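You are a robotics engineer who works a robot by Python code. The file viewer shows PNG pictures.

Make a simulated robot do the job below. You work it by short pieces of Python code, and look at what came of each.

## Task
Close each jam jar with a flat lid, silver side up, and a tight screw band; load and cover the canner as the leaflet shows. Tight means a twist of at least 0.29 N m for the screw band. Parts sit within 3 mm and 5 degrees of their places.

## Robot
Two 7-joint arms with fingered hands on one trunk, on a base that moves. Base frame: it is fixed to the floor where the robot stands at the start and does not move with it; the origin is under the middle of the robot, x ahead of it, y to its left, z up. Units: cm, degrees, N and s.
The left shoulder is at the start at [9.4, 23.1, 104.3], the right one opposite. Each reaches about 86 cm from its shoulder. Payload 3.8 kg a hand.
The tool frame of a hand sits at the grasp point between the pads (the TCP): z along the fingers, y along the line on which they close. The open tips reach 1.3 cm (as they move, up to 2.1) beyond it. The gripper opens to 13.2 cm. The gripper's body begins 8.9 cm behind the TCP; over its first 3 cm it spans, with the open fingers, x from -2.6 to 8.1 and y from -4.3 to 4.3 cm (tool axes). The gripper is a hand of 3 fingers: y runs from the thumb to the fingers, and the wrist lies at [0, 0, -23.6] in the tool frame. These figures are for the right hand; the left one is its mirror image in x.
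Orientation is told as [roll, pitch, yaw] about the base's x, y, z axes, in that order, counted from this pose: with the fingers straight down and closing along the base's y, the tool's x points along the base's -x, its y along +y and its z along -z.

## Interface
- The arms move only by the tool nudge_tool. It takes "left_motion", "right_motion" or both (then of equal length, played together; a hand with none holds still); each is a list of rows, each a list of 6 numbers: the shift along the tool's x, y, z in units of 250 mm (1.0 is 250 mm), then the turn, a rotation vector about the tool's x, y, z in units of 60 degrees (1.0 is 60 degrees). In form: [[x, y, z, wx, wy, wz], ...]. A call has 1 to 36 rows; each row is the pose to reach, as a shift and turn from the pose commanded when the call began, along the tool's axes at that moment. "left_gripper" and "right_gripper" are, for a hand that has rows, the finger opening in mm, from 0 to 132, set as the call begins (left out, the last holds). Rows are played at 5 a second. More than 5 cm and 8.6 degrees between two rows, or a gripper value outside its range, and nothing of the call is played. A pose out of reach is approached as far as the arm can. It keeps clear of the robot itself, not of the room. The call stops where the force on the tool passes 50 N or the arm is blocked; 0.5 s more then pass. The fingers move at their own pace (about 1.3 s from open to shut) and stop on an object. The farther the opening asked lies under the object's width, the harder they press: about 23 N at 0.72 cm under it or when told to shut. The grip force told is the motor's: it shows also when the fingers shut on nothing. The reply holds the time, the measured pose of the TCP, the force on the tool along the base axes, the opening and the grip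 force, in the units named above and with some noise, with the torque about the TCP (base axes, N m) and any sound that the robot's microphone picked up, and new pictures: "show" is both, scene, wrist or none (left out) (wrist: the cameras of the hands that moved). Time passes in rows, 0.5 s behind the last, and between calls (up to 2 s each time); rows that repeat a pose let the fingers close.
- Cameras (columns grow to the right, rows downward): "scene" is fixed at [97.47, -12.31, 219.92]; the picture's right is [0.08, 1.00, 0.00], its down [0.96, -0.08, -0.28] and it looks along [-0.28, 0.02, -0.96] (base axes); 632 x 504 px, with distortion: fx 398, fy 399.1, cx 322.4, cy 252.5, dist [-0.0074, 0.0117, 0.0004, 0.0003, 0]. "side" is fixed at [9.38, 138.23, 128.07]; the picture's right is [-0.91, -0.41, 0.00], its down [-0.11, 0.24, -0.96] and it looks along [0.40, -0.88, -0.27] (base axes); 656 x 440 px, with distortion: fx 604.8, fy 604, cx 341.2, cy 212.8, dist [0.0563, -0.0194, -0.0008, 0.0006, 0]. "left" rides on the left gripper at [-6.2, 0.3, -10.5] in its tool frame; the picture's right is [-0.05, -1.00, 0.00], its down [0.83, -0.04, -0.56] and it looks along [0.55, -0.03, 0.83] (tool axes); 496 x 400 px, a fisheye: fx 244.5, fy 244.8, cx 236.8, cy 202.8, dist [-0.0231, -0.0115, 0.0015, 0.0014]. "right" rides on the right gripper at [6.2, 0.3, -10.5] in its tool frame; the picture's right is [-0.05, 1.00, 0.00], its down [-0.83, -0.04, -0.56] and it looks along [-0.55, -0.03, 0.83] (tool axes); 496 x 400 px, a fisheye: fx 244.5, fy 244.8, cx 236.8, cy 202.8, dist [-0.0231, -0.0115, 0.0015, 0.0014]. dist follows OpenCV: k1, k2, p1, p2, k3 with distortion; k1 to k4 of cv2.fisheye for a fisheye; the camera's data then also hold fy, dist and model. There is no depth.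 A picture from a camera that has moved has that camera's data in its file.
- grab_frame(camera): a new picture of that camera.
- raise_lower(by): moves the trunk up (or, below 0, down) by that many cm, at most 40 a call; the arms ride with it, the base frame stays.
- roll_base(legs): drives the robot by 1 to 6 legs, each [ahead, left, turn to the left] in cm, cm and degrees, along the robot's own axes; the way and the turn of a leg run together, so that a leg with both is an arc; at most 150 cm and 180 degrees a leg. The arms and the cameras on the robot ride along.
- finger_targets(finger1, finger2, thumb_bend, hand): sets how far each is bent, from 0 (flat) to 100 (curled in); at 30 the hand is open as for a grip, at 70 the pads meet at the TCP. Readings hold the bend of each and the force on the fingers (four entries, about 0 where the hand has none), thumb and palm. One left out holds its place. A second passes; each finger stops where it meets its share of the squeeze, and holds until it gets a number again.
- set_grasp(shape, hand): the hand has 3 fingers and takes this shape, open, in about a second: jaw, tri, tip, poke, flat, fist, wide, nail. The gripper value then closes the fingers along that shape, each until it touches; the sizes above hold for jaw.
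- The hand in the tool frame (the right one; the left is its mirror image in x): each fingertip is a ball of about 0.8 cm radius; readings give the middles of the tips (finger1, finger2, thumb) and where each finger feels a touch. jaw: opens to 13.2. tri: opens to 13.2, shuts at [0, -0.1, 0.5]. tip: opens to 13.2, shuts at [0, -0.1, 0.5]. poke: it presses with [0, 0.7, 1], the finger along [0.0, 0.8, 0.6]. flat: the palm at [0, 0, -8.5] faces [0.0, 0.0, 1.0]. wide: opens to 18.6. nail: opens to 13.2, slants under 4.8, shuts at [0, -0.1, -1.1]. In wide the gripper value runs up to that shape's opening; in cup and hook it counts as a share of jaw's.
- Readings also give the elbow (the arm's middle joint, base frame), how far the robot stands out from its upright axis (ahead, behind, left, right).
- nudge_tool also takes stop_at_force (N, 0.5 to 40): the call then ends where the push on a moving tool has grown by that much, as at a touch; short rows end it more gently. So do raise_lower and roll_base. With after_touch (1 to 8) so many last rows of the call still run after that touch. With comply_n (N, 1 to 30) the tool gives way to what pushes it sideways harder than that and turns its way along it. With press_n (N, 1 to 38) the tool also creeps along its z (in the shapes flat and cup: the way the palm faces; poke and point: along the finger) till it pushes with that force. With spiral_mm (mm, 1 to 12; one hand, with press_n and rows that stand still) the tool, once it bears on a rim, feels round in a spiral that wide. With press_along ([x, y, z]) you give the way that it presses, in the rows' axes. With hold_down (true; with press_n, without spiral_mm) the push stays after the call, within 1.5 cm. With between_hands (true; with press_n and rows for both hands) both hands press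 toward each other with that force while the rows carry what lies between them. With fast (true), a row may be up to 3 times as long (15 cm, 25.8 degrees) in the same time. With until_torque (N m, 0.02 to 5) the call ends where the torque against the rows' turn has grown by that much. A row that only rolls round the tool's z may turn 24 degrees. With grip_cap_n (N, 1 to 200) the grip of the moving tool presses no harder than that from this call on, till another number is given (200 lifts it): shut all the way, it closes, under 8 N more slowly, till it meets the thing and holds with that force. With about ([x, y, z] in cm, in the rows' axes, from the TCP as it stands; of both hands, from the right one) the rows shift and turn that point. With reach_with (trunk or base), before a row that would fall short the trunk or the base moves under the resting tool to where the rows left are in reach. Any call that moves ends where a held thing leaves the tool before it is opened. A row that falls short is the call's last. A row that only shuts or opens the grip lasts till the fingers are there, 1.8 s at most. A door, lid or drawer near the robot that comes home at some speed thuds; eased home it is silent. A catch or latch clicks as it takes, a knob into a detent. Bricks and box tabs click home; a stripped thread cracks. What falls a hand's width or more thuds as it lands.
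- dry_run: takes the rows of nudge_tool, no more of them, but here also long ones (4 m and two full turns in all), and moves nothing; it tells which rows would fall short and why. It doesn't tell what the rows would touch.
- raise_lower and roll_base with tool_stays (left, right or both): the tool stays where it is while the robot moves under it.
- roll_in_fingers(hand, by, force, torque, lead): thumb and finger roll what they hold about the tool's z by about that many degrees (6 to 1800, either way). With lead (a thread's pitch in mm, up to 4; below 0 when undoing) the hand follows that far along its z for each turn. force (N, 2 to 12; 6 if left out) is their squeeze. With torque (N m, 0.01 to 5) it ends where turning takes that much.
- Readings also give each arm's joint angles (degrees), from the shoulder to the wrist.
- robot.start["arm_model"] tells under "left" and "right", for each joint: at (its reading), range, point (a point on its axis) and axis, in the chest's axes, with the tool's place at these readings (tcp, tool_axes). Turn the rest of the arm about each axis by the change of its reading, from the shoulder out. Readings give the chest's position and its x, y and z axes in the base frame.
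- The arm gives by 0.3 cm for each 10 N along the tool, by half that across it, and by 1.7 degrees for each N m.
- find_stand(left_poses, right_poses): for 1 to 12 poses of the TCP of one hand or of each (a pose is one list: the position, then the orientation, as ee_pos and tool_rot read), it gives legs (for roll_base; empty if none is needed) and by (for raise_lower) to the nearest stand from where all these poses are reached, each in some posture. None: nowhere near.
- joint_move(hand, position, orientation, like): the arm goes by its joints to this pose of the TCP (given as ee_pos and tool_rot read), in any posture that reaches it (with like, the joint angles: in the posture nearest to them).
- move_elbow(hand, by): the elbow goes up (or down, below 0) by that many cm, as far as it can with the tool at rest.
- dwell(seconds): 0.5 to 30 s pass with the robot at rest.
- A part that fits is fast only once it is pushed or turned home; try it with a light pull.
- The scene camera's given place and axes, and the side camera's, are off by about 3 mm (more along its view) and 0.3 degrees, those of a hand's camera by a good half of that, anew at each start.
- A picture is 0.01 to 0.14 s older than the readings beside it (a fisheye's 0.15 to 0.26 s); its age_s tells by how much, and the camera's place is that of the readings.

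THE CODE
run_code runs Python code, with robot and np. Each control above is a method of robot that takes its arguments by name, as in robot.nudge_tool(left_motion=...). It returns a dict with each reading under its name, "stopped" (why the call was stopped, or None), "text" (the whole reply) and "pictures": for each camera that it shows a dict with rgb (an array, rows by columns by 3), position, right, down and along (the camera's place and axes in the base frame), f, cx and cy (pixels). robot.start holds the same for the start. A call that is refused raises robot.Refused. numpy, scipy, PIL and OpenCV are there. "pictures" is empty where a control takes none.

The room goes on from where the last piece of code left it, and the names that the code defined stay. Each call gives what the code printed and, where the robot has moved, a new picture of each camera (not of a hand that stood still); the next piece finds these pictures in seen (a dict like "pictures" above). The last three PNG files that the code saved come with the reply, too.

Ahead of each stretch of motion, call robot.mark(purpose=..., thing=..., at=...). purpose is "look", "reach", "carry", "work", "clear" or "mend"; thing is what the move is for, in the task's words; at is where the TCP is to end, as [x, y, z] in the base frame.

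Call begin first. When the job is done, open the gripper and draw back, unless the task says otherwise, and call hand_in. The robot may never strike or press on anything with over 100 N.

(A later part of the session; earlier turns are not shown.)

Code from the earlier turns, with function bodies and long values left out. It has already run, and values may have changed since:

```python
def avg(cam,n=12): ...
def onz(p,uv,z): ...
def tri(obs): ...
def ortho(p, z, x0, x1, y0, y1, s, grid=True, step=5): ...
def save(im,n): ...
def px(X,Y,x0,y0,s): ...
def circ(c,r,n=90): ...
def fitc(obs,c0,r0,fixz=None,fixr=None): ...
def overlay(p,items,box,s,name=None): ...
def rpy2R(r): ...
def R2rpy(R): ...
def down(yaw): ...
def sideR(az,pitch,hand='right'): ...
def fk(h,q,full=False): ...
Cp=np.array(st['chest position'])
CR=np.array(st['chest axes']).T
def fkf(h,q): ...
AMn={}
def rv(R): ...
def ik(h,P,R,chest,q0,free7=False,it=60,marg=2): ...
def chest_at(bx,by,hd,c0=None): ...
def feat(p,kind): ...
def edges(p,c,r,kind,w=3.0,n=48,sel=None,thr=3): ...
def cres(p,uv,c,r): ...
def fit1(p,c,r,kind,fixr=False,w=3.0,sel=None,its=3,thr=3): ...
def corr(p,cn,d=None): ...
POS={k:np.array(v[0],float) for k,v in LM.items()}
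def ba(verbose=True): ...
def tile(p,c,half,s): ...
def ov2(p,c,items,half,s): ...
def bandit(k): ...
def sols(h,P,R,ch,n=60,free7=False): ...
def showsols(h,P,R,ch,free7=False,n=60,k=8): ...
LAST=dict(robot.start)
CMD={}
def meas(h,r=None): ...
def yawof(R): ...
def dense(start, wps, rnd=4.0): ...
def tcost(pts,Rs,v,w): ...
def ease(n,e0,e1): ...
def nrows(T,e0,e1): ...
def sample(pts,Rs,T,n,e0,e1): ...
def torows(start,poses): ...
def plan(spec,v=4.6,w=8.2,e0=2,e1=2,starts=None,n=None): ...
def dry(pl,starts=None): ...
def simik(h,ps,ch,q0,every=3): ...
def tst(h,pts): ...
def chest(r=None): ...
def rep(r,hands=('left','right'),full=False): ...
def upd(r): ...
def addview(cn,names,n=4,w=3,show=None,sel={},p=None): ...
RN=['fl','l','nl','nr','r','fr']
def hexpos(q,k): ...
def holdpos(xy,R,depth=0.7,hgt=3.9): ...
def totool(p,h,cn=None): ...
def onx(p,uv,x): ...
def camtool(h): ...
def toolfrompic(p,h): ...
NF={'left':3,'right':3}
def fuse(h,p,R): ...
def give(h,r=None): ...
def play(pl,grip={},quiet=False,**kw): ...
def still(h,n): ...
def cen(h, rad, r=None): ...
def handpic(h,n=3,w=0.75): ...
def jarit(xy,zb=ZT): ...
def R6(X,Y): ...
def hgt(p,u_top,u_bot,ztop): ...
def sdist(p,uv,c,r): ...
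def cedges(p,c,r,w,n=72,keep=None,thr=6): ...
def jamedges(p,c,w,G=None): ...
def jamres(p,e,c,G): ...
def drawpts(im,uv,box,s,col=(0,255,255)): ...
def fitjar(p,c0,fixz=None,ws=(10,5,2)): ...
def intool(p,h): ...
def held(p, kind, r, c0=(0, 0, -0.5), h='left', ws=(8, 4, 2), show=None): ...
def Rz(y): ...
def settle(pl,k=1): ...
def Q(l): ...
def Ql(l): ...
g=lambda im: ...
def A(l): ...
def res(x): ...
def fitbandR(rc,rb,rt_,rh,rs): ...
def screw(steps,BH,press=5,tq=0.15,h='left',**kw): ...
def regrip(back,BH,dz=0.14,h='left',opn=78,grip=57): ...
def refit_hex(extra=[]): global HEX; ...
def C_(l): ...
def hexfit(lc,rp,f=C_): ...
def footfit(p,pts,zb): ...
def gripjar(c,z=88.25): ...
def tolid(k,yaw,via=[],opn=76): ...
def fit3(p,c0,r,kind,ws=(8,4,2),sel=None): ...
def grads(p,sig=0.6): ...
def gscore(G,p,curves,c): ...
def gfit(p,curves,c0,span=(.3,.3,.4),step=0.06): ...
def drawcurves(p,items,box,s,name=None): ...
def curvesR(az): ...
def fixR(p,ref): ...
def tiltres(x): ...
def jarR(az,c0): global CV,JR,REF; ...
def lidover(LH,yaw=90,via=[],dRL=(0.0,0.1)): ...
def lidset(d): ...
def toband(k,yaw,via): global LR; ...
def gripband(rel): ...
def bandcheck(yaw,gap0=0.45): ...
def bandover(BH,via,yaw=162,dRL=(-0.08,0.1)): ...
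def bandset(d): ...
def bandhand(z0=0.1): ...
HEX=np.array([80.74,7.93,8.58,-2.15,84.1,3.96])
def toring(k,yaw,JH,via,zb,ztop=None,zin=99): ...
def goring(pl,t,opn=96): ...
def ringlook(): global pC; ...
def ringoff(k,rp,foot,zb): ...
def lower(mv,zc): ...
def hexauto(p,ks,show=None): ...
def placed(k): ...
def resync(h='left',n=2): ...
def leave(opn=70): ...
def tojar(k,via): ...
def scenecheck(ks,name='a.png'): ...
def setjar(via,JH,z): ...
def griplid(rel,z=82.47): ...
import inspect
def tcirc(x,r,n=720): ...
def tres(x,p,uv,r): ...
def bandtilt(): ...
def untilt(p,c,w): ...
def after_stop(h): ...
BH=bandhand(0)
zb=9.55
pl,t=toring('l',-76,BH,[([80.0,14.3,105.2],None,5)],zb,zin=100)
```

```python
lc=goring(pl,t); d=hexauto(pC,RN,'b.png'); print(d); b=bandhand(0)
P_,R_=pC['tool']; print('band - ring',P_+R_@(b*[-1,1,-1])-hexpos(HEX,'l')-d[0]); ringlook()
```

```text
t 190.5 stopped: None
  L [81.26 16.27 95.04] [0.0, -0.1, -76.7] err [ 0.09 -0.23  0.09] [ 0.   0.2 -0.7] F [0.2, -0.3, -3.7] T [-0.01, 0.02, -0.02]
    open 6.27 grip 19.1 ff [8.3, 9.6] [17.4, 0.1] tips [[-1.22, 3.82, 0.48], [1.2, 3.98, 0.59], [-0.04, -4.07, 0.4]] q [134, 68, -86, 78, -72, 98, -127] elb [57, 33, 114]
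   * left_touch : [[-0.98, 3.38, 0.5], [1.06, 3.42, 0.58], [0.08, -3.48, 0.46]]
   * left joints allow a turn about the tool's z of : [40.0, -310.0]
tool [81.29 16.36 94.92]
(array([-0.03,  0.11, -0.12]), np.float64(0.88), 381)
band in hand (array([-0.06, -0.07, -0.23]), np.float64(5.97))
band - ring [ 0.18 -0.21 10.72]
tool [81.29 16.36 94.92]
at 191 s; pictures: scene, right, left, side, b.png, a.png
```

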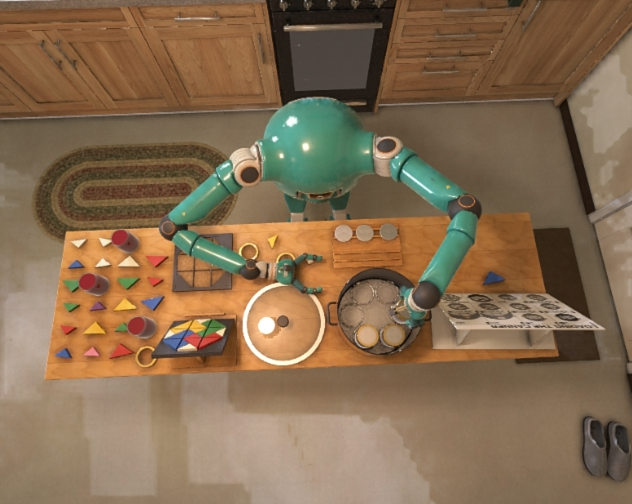

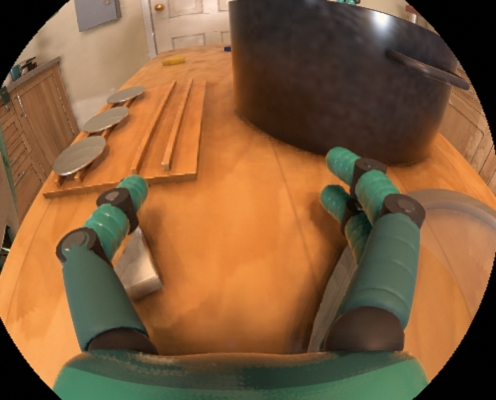

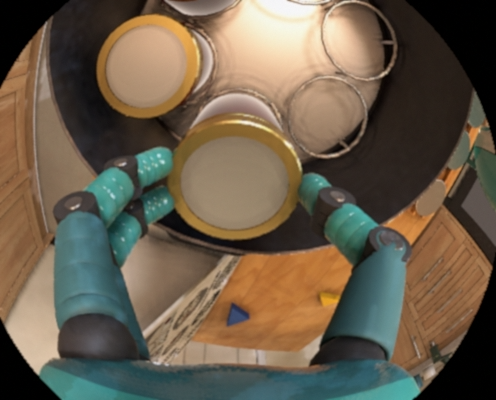

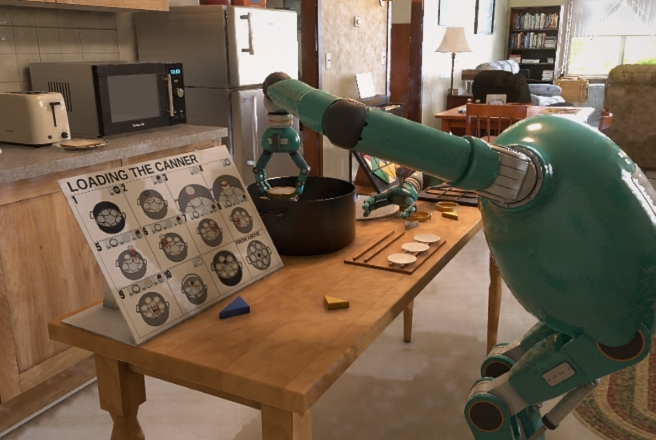

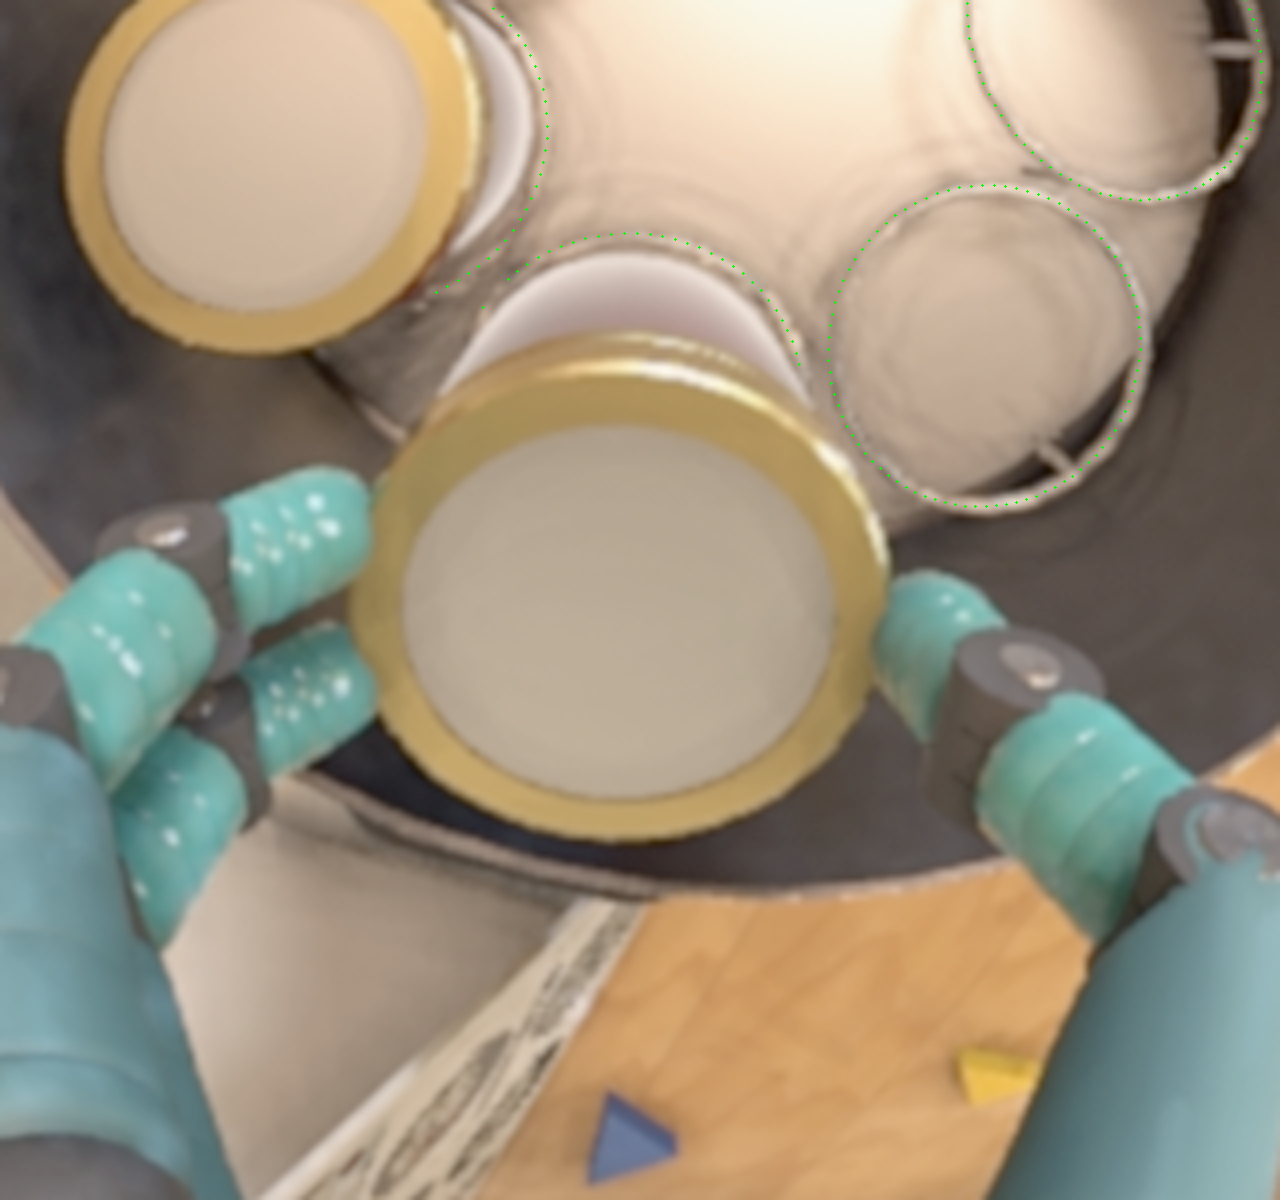

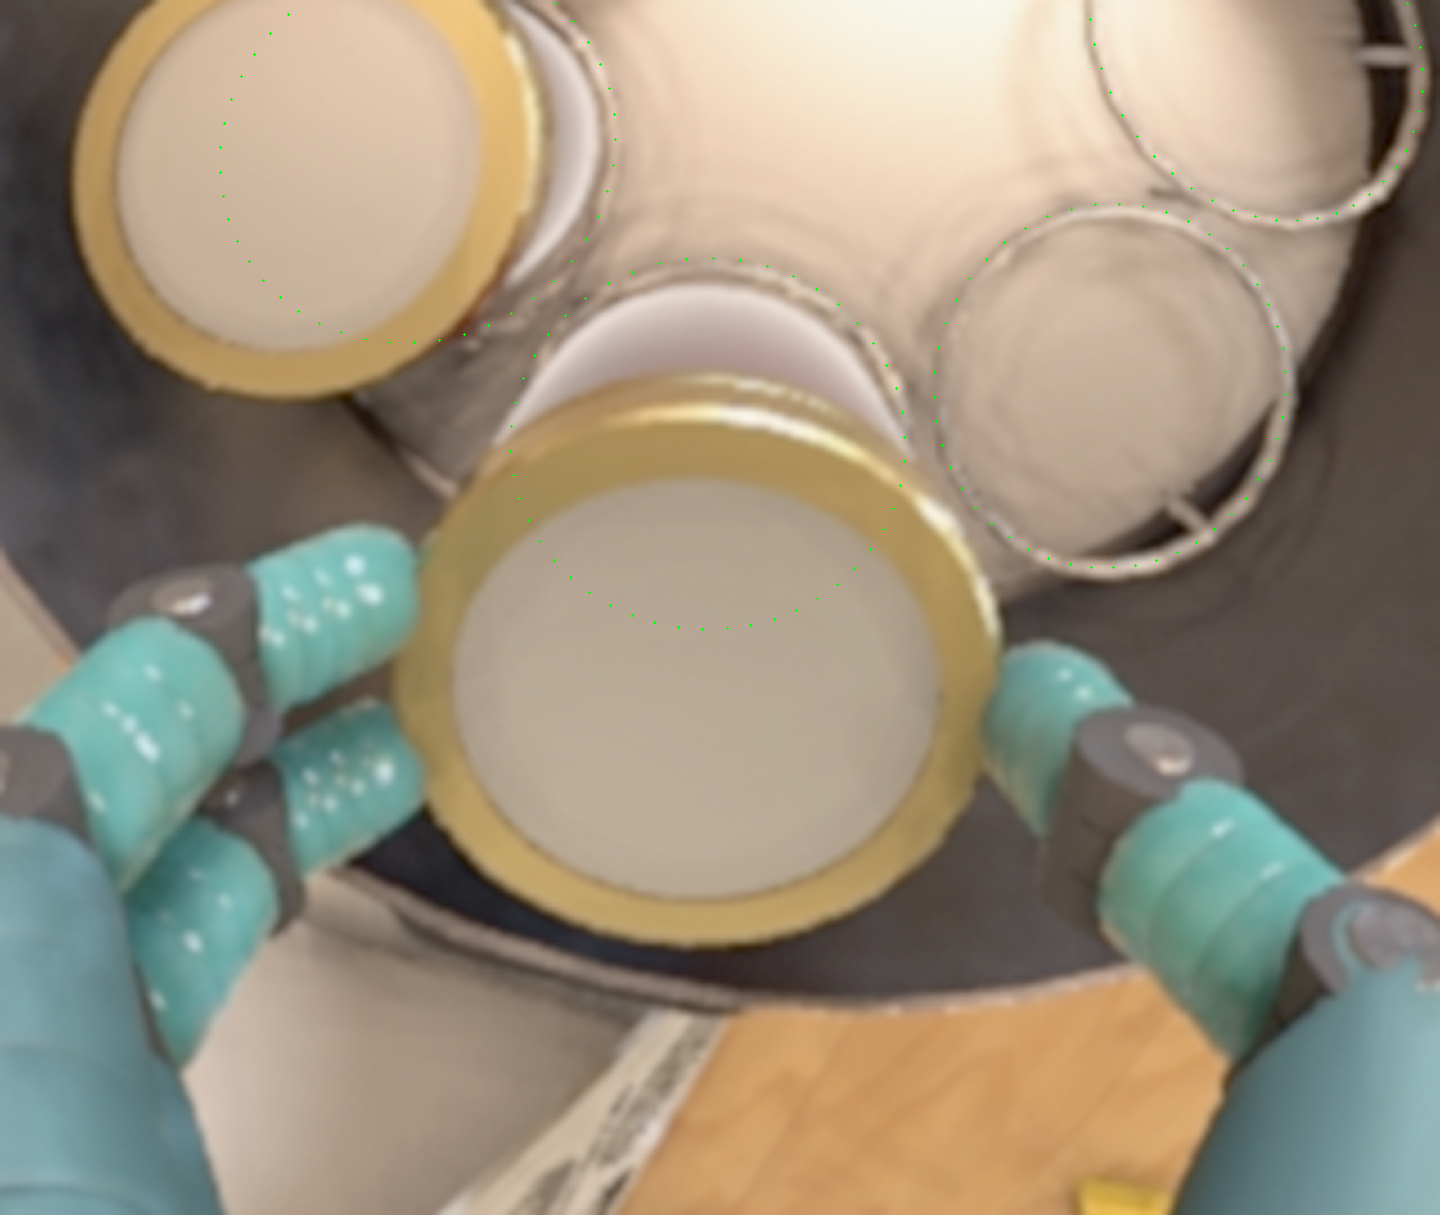

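```python
foot=(np.array([(475,335),(503,301),(550,270),(600,254),(640,251),(690,258),(740,283),(778,322)],float)+.5)/4-.5+[80,30]
f,e2=footfit(pC,foot,-9.6); P_,R_=pC['tool']; fw=P_+R_@np.array([-f[0],f[1],9.6]); print(f,e2,'foot - ring',fw-hexpos(HEX,'l')-d[0])
# neighbour fl seen by the hand camera
lc=corr(pC,'left'); c=np.r_[hexpos(HEX,'fl')[:2],90.5]; cv=[(0,2.72,0,360,1),(-.05,3.5,-60,120,1)]
fb=gfit(lc,cv,c,span=(.3,.3,.3)); print('fl band - ring',fb[0]-hexpos(HEX,'fl')-d[0],fb)
print(CMD['left'][0],meas('left')[0])
```

```text
[ 0.08 -0.24] 1.6334219195333413 foot - ring [ 0.06 -0.38  1.35]
fl band - ring [ 0.02 -0.11  6.6 ] (array([88.32, 11.93, 90.57]), np.float64(4.42))
[81.2  16.43 95.02] [81.26 16.27 95.04]
at 191 s; pictures: none, as the robot has not moved
```

```python
r=lower(np.array([-0.13,0.24]),90.75); e=placed('l')
```

```text
t 194.1 stopped: stopped in row 15 (left hand): the force on the tool changed by as much as was asked; the commanded pose now lies on the row's line, as far along as the tool got
  L [81.28 16.52 90.67] [0.1, -0.1, -76.7] err [ 0.21 -0.15  0.68] [ 0.1  0.1 -0.6] F [-0.3, 0.1, -2.0] T [0.0, -0.05, 0.0]
    open 6.29 grip 19.0 ff [9.1, 10.4] [19.3, 0.0] tips [[-1.22, 3.82, 0.48], [1.12, 3.88, 0.51], [-0.03, -4.14, 0.43]] q [131, 70, -88, 81, -73, 92, -127] elb [57, 33, 112]
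   * left_touch : [[-1.02, 3.37, 0.56], [1.17, 3.43, 0.42], [0.06, -3.57, 0.39]]
   * left joints allow a turn about the tool's z of : [40.0, -310.0]
band in hand (array([-0.04, -0.09, -0.12]), np.float64(6.4))
(array([-0.06,  0.05, -0.12]), np.float64(0.81), 385) band - ring [ 0.2  -0.03  6.55]
at 194 s; pictures: scene, left, side, b.png, a.png
```

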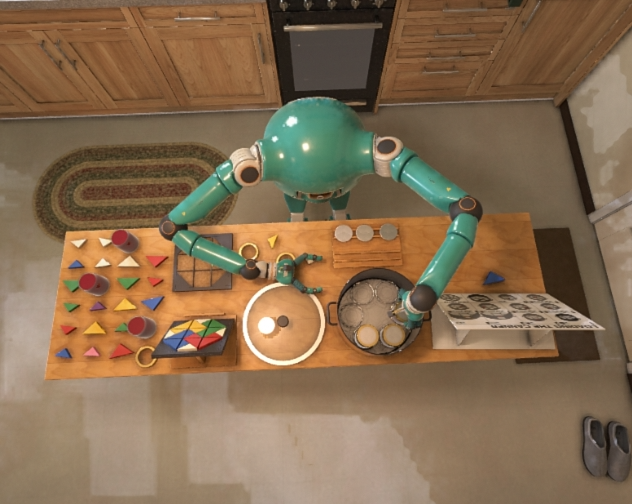

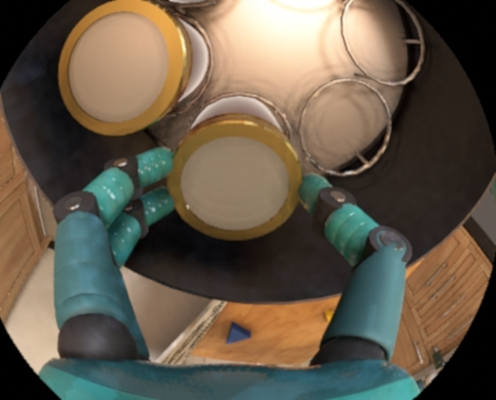

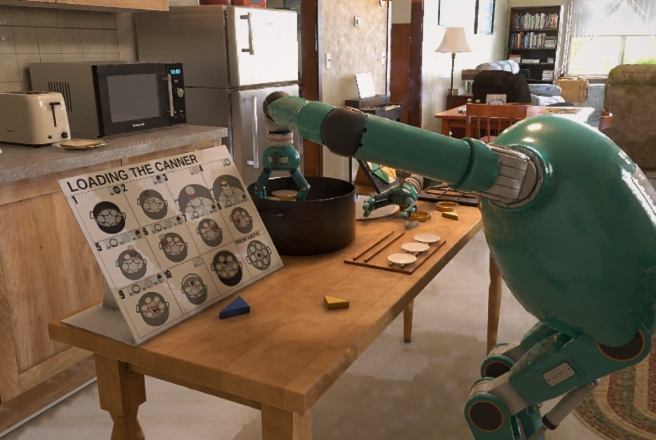

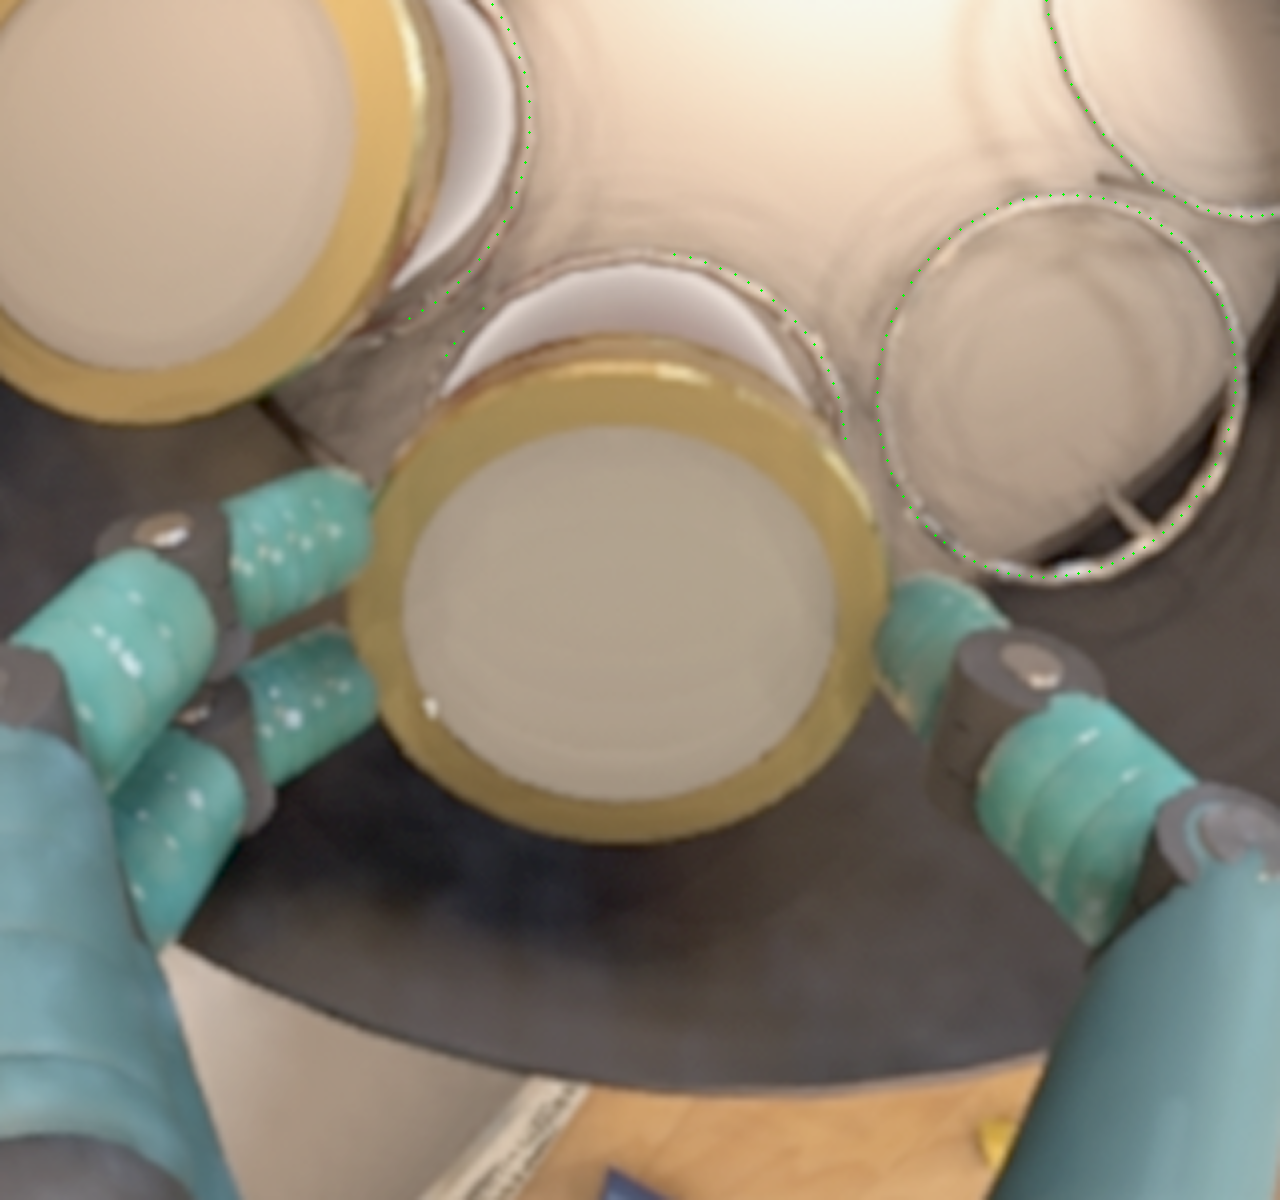

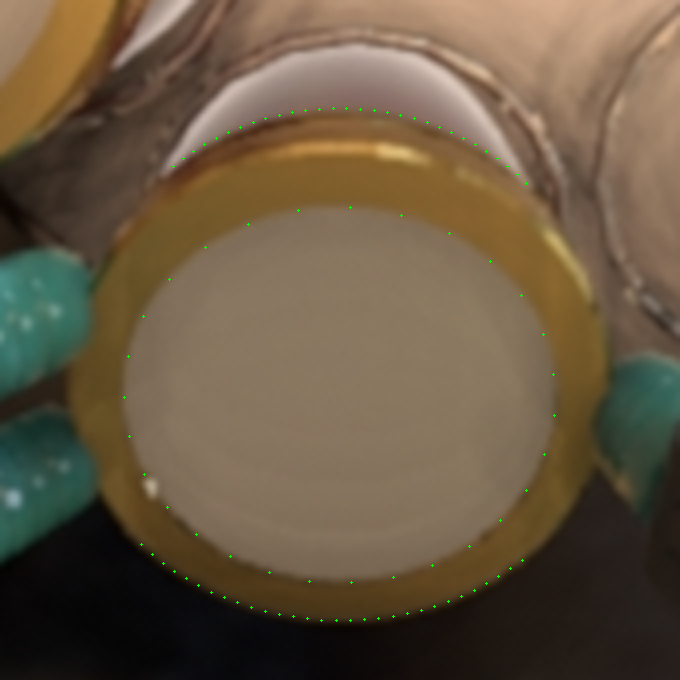

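```python
p0,Rr=CMD['left']
r=play(settle({'left':[(p0+[-0.18,0.02,-0.03],Rr)]})); e=placed('l')
```

```text
t 194.6 stopped: None
  L [81.15 16.5  90.57] [0.2, 0.0, -76.8] err [ 0.05 -0.04 -0.13] [ 0.1 -0.1 -0.1] F [0.6, -0.1, -2.8] T [-0.03, -0.05, 0.01]
    open 6.29 grip 18.5 ff [9.3, 10.6] [19.0, 0.1] tips [[-1.22, 3.82, 0.48], [1.12, 3.88, 0.51], [-0.04, -4.09, 0.41]] q [131, 70, -88, 82, -73, 92, -126] elb [57, 34, 112]
   * left_touch : [[-1.04, 3.3, 0.52], [1.11, 3.38, 0.49], [0.15, -3.61, 0.4]]
   * left joints allow a turn about the tool's z of : [40.0, -310.0]
band in hand (array([-0.04, -0.08, -0.13]), np.float64(6.41))
(array([-0.14,  0.03, -0.15]), np.float64(0.79), 385) band - ring [ 0.15 -0.02  6.54]
at 195 s; pictures: scene, side, b.png, a.png
```

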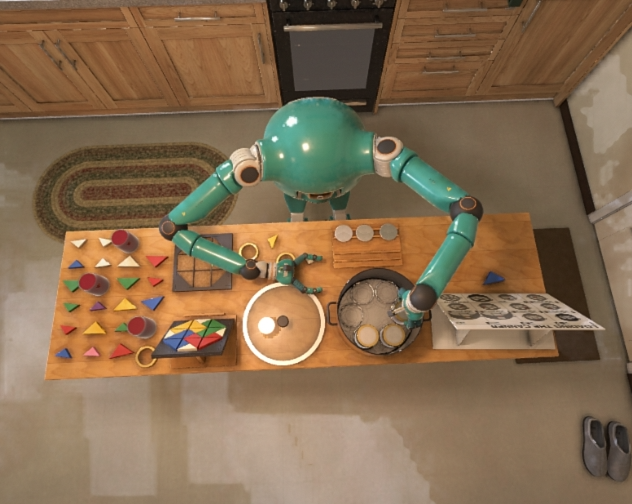

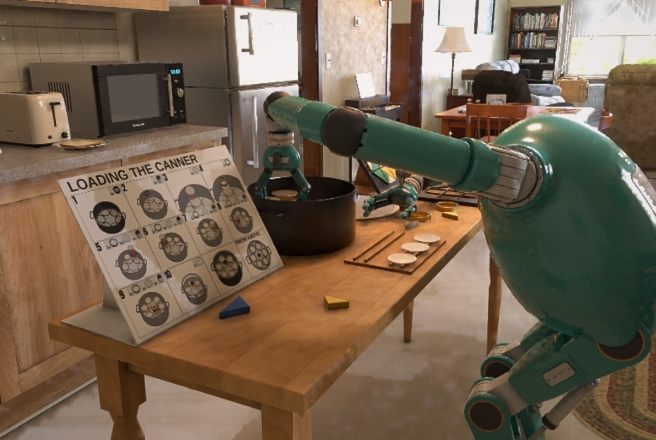

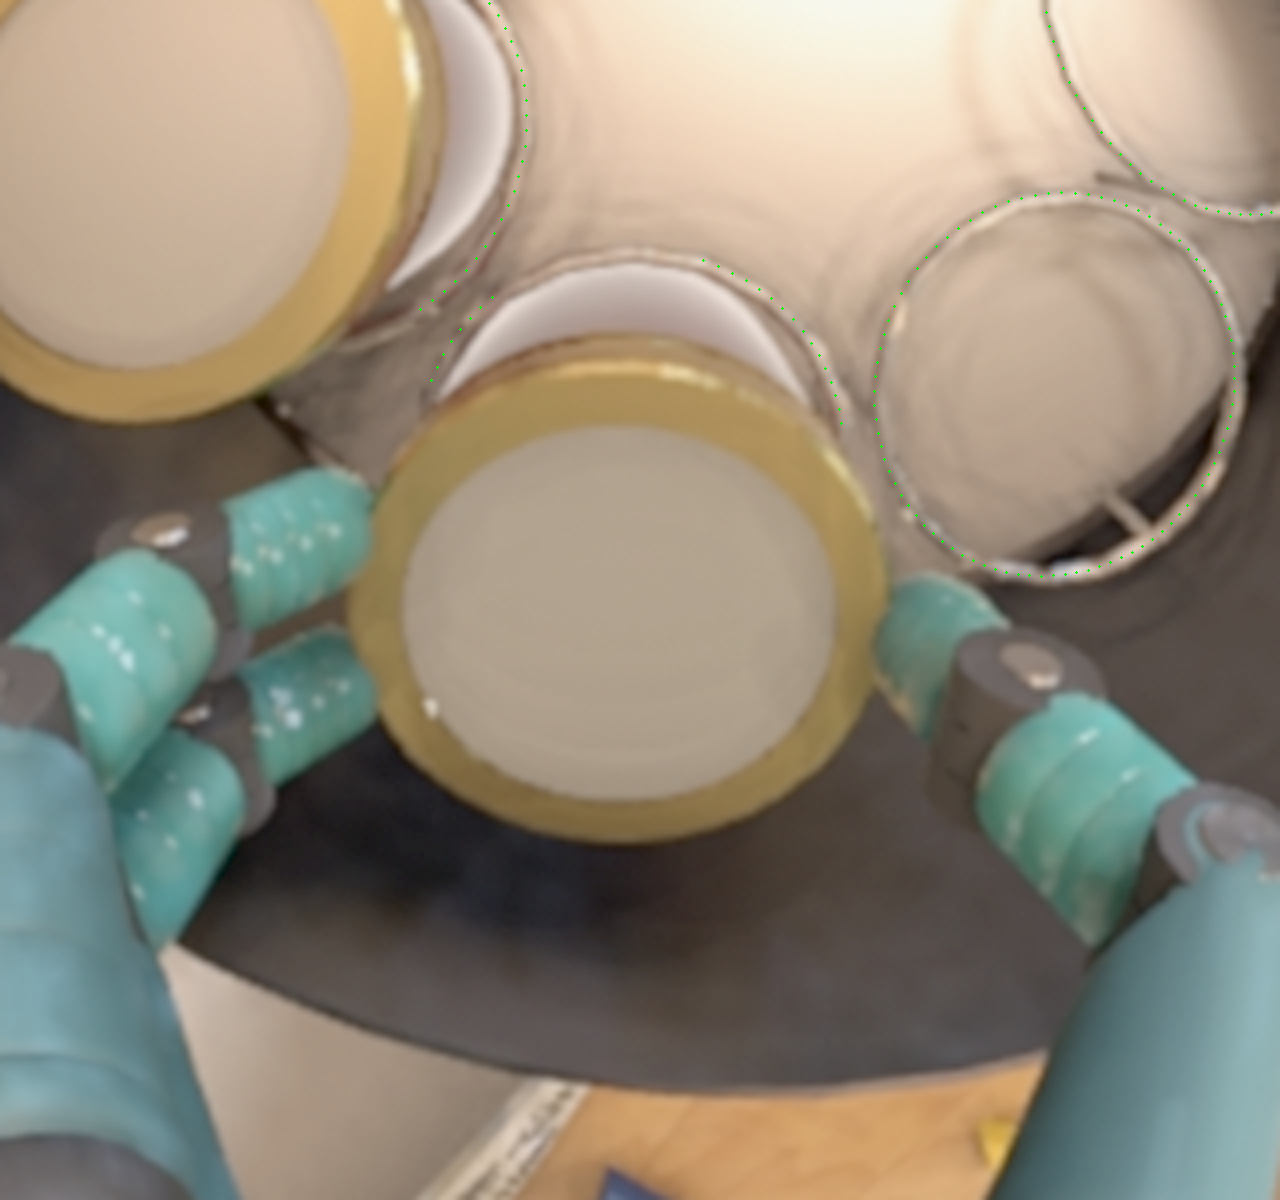

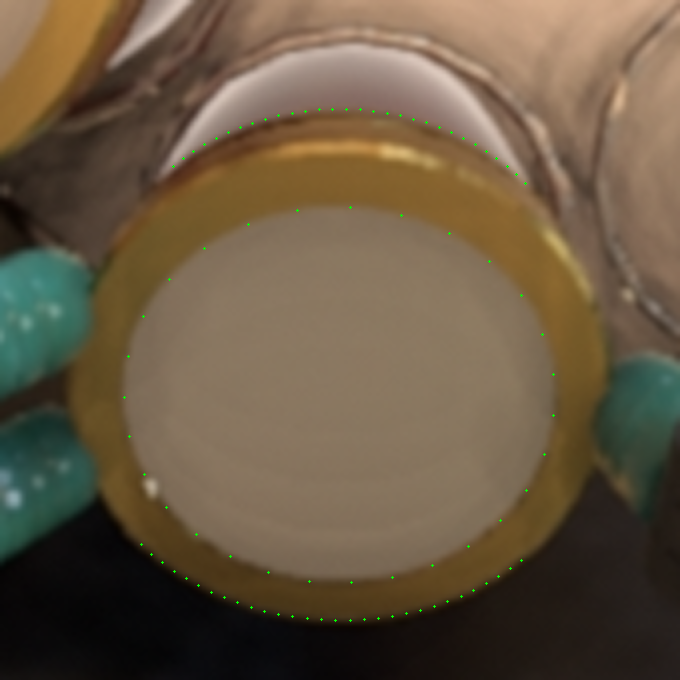

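```python
leave(70); FULL=['fl','fr','l']; e=placed('l')
print(AMn['right']['lo'],AMn['right']['hi']); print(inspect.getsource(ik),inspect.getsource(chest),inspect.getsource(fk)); print({k:LAST[k] for k in LAST if 'chest' in k or 'robot' in k or 'stands' in k or 'trunk' in k}); print(Cp,CR)
pS=corr(avg('scene',8),'scene'); save(ortho(pS,81,38,98,-105,-10,12),'a.png')
```

```text
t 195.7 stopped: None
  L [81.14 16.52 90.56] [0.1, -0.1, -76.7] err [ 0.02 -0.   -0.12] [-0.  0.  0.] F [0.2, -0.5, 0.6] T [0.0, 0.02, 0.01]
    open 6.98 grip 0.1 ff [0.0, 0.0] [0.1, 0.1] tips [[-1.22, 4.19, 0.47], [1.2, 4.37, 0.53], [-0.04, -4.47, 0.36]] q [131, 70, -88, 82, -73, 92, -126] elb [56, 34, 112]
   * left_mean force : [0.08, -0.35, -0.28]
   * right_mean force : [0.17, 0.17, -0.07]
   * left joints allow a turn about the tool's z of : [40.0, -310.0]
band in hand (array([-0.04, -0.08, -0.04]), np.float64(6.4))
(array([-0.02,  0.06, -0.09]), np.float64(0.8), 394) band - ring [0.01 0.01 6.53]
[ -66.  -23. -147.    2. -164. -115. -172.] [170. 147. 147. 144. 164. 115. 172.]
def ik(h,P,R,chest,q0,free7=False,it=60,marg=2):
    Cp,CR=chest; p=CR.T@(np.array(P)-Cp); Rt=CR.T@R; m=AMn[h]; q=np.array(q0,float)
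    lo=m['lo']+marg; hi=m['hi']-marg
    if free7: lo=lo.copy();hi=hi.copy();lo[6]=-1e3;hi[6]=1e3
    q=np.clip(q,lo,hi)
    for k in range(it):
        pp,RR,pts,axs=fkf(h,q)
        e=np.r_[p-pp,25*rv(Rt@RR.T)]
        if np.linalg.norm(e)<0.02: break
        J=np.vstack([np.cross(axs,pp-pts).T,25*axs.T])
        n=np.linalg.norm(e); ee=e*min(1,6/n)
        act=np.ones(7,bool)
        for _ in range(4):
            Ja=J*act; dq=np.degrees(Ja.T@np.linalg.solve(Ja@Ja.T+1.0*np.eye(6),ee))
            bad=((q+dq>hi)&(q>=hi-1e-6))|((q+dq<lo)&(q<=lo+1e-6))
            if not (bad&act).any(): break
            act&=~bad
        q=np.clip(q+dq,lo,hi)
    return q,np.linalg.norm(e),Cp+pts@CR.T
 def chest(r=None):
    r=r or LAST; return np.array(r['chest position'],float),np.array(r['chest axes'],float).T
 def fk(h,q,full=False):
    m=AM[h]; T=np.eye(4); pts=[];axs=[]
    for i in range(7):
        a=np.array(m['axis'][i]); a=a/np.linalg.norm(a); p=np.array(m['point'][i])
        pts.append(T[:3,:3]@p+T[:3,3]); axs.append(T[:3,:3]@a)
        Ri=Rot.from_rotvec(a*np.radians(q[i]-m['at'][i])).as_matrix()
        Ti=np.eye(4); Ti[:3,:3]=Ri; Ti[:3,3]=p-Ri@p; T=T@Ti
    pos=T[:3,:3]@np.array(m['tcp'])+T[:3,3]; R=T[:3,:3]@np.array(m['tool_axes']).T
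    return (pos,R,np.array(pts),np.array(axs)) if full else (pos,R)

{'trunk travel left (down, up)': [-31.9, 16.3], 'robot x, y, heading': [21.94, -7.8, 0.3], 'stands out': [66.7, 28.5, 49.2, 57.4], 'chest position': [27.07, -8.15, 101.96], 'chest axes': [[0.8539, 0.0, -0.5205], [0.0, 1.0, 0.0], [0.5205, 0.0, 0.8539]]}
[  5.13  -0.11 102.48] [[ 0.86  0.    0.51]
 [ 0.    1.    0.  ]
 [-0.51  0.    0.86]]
at 196 s; pictures: scene, left, side, b.png, a.png
```

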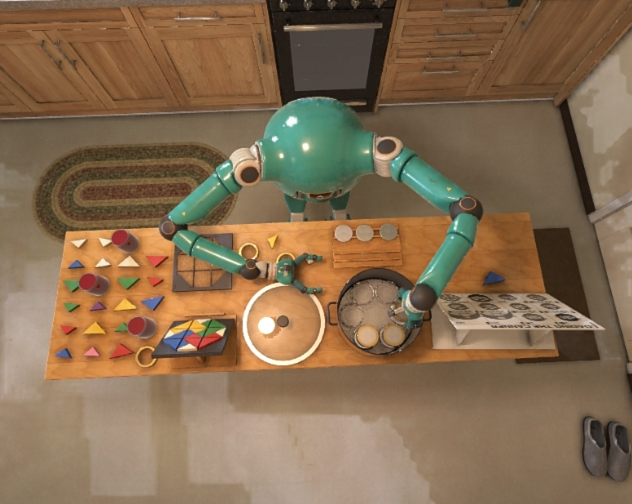

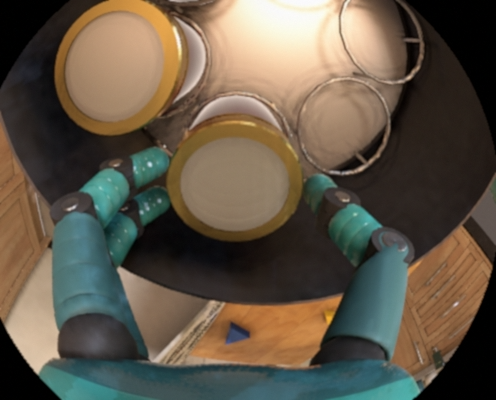

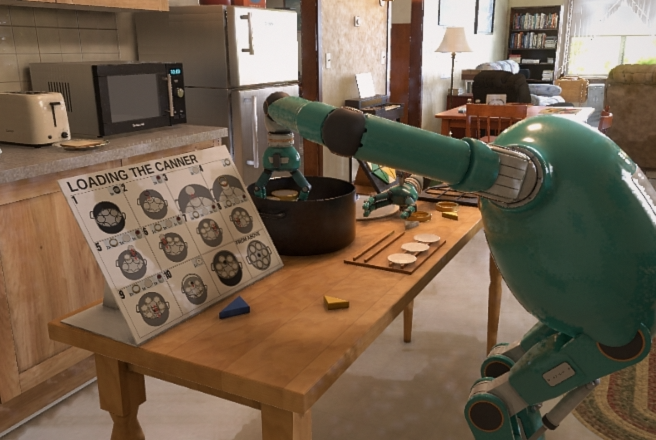

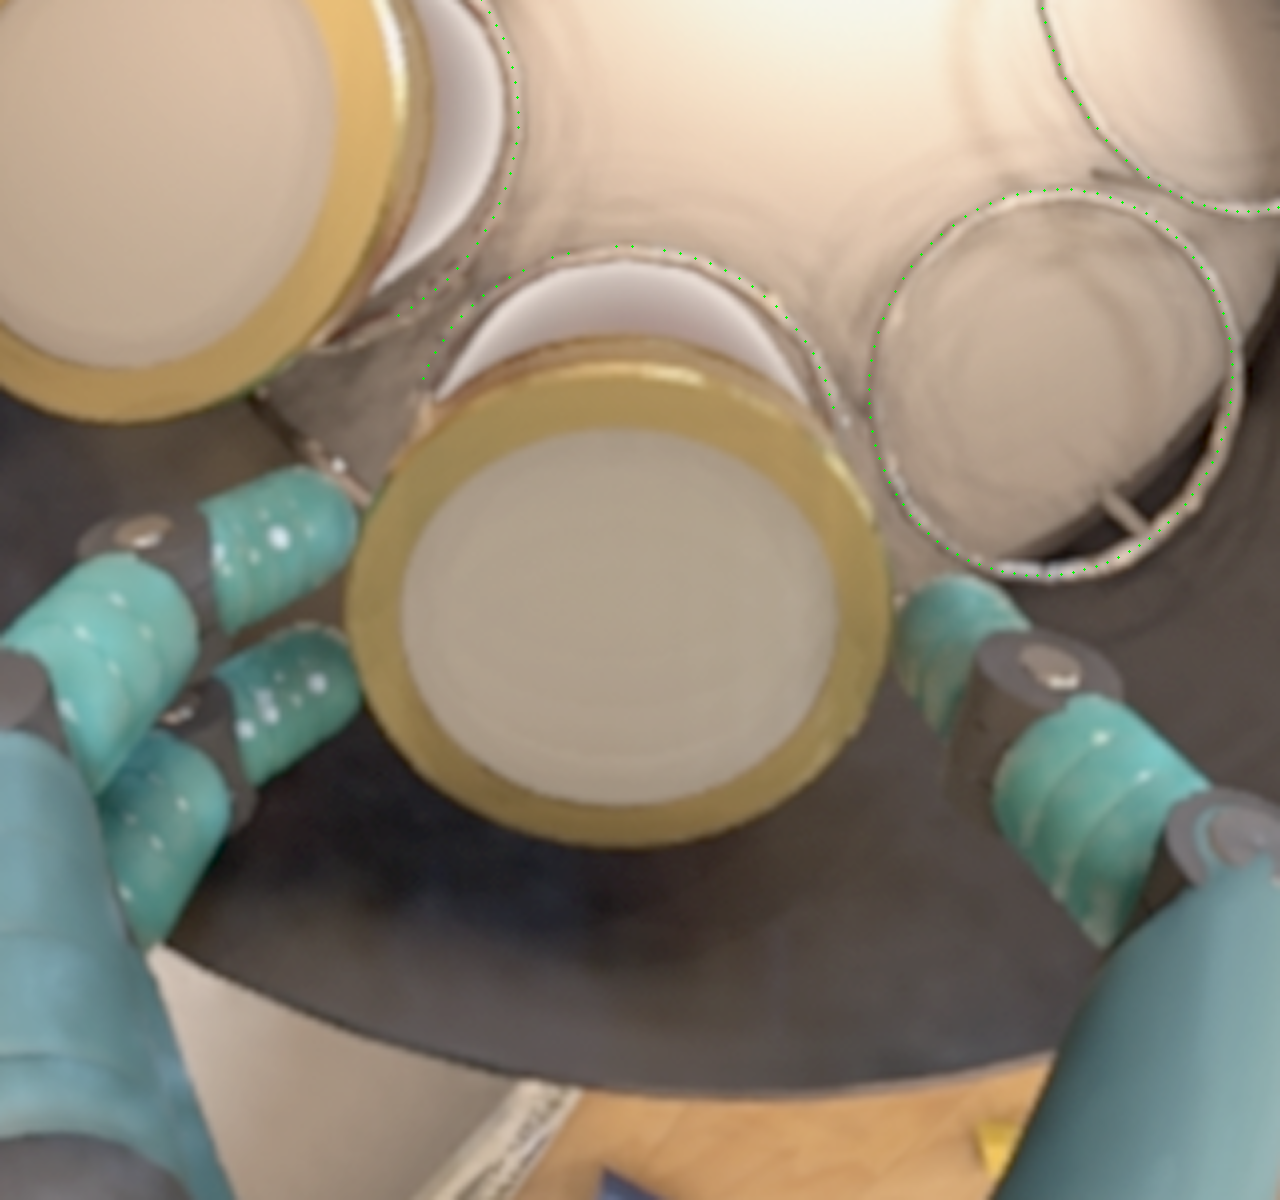

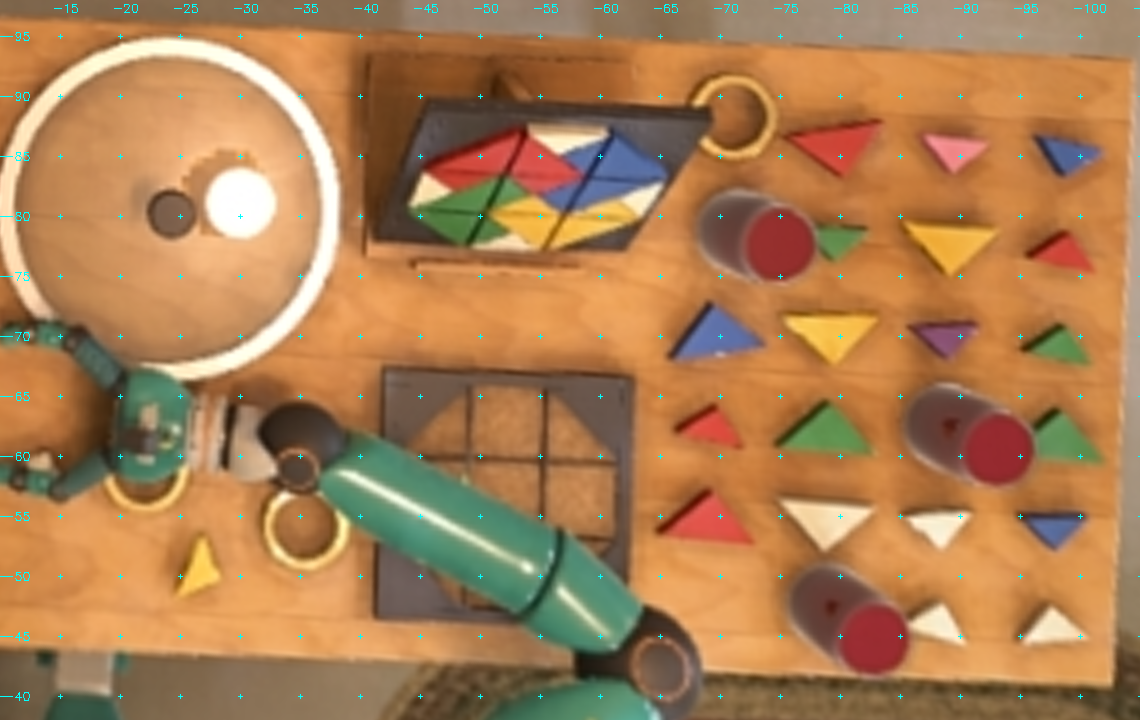

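```python
c0=(np.array(LAST['chest position'])-[21.94,-8.1,0],chest()[1])
def CH(bx,by,hd): return chest_at(bx,by,hd,c0)
for b in[(19,-39,0),(17,-39,-10)]:
    ch=CH(*b); print('=== base',b)
    for az in(15,35,55,75):
        R=sideR(az,12); print('az',az,end=' '); showsols('right',holdpos(POS['J4'][:2],R,hgt=4),R,ch,n=40,k=4)
    R=sideR(85,12); print('W',end=' '); showsols('right',holdpos([65,-36],R,hgt=4),R,ch,n=40,k=4)
```

```text
=== base (19, -39, 0)
az 15 right [ 46.7 -79.4  84.1] 28
   q [  75.  141. -136.  142. -114.  -65. -100.] elbow [ 20. -89. 118.] wrist [ 24. -85.  89.] marg 2
   q [ -22.  133.  -60.  143.  -95. -106. -111.] elbow [ 40. -89. 114.] wrist [ 24. -85.  89.] marg 1
   q [ -64.   49.   36.  141. -142.  -27.  -72.] elbow [  1. -85. 108.] wrist [ 24. -85.  89.] marg 2
   q [-49.  30.  42. 142. -25.  23. 171.] elbow [ -3. -78.  98.] wrist [ 24. -85.  89.] marg 1
az 35 right [ 46.8 -79.6  84.1] 29
   q [  60.  135. -117.  129.   52.   73.   93.] elbow [ 25. -90. 119.] wrist [ 28. -93.  89.] marg 12
   q [-29. 138. -54. 129.  74. 108.  76.] elbow [ 43. -87. 114.] wrist [ 28. -93.  89.] marg 7
   q [-47.  44.  46. 128. 163. -45. -15.] elbow [  1. -85.  99.] wrist [ 28. -93.  89.] marg 1
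   q [ -12.   18.   65.  129.  -58.   75. -151.] elbow [  6. -76.  79.] wrist [ 28. -93.  89.] marg 15
   q [  25.   10.   92.  130.  -72.  114. -134.] elbow [ 23. -71.  69.] wrist [ 28. -93.  89.] marg 1
az 55 right [ 47.  -79.8  84.1] 27
   q [ 36. 130. -90. 116.  43.  84. 100.] elbow [ 31. -91. 118.] wrist [ 34. -99.  89.] marg 17
   q [160.  85. 125. 112.  54. 100.  83.] elbow [ 42. -89. 116.] wrist [ 34. -99.  89.] marg 10
   q [ 141.   77.  133.  112. -121. -111. -104.] elbow [ 47. -87. 113.] wrist [ 34. -99.  89.] marg 4
   q [-36.  53.  47. 114. -23.  67. 171.] elbow [  6. -89.  96.] wrist [ 34. -99.  89.] marg 1
   q [  16.   22.   76.  116.  119. -112.   37.] elbow [ 20. -78.  72.] wrist [ 34. -99.  89.] marg 3
az 75 right [ 47.2 -79.9  84.1] 27
   q [167.  88. 133.  99.  36.  97.  95.] elbow [ 40. -90. 116.] wrist [  41. -102.   89.] marg 3
   q [ 148.   79.  139.  100. -136. -105.  -95.] elbow [ 46. -87. 115.] wrist [  41. -102.   89.] marg 8
   q [144.  76. 139. 100.  46. 108.  82.] elbow [ 47. -87. 114.] wrist [  41. -102.   89.] marg 7
   q [ 138.  144. -139.  101.  -14.   85.  152.] elbow [ 17. -92. 103.] wrist [  41. -102.   89.] marg 3
   q [  -6.   49.   50.  102.  -40.   98. -171.] elbow [ 15. -89.  85.] wrist [  41. -102.   89.] marg 1
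W right [ 64.9 -36.7  84.1] 17
   q [ 118.   70. -111.  119.   56.   23.  111.] elbow [ 54. -83. 106.] wrist [ 63. -60.  89.] marg 25
   q [  98.   72.  -85.  119. -163.  -14.  -34.] elbow [ 52. -85. 100.] wrist [ 63. -60.  89.] marg 1
   q [ 85.  70. -69. 119. 158. -15.   3.] elbow [ 50. -86.  95.] wrist [ 63. -60.  89.] marg 6
   q [  65.   59.  -41.  118.  -67.   29. -140.] elbow [ 47. -85.  86.] wrist [ 63. -60.  89.] marg 26
   q [  50.    2.    9.  117. -107.   93. -136.] elbow [ 39. -61.  71.] wrist [ 63. -60.  89.] marg 22
=== base (17, -39, -10)
az 15 right [ 46.7 -79.4  84.1] 32
   q [169.  84. 131. 140.  88.  86.  70.] elbow [ 30. -92. 118.] wrist [ 24. -85.  89.] marg 1
   q [ 112.  146. -139.  143. -119.  -30.  -91.] elbow [  3. -89. 110.] wrist [ 24. -85.  89.] marg 1
   q [ -44.   60.   36.  142. -146.   -9.  -63.] elbow [ -3. -88. 101.] wrist [ 24. -85.  89.] marg 2
   q [ -32.   46.   38.  143.  -62.   16. -150.] elbow [ -5. -84.  92.] wrist [ 24. -85.  89.] marg 1
az 35 right [ 46.8 -79.6  84.1] 34
   q [169.  82. 133. 126.  71.  84.  84.] elbow [ 31. -91. 119.] wrist [ 28. -93.  89.] marg 1
   q [  71.  130. -104.  130.   51.   55.  104.] elbow [ 15. -92. 116.] wrist [ 28. -93.  89.] marg 14
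   q [ -52.   76.   43.  126. -163.  -35.  -43.] elbow [  3. -92. 106.] wrist [ 28. -93.  89.] marg 1
   q [ -25.   53.   41.  128.  -38.   41. -171.] elbow [ -1. -87.  92.] wrist [ 28. -93.  89.] marg 1
   q [  35.   10.   76.  130.  -83.  114. -133.] elbow [ 23. -71.  69.] wrist [ 28. -93.  89.] marg 1
az 55 right [ 47.  -79.8  84.1] 36
   q [167.  83. 142. 111.  53.  85.  97.] elbow [ 32. -91. 118.] wrist [ 34. -99.  89.] marg 3
   q [ 106.  126. -123.  114. -163.  -61.  -48.] elbow [ 14. -94. 111.] wrist [ 34. -99.  89.] marg 1
   q [-23.  72.  36. 112. -18.  59. 170.] elbow [  5. -93.  97.] wrist [ 34. -99.  89.] marg 2
   q [  10.   38.   48.  113.  -58.   89. -152.] elbow [ 10. -84.  77.] wrist [ 34. -99.  89.] marg 20
az 75 right [ 47.2 -79.9  84.1] 22
   q [ -15.  129.  -19.   96. -145.  -88.  -64.] elbow [ 29. -92. 114.] wrist [  41. -102.   89.] marg 18
   q [ 29. 115. -46.  99.  18.  80. 131.] elbow [ 22. -95. 111.] wrist [  41. -102.   89.] marg 32
   q [-49. 106.  38.  94.  10.  78. 139.] elbow [ 19. -96. 108.] wrist [  41. -102.   89.] marg 17
   q [  10.   60.   31.   98.  -40.   92. -171.] elbow [ 13. -92.  86.] wrist [  41. -102.   89.] marg 1
   q [  29.   40.   46.   99.  -58.  113. -152.] elbow [ 20. -85.  76.] wrist [  41. -102.   89.] marg 2
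W right [ 64.9 -36.7  84.1] 21
   q [ 133.   48. -127.  104. -115.  -39.  -67.] elbow [ 51. -77. 110.] wrist [ 63. -60.  89.] marg 20
   q [ 109.   56.  -94.  105. -163.  -22.  -30.] elbow [ 48. -83. 101.] wrist [ 63. -60.  89.] marg 1
   q [ 95.  55. -74. 105. 157. -23.   4.] elbow [ 47. -84.  95.] wrist [ 63. -60.  89.] marg 7
   q [  65.   30.  -27.  103.  -83.   57. -138.] elbow [ 41. -77.  78.] wrist [ 63. -60.  89.] marg 34
   q [ 59.  -1.   2. 103.  72. -91.  39.] elbow [ 38. -61.  73.] wrist [ 63. -60.  89.] marg 22
at 196 s; pictures: none, as the robot has not moved
```

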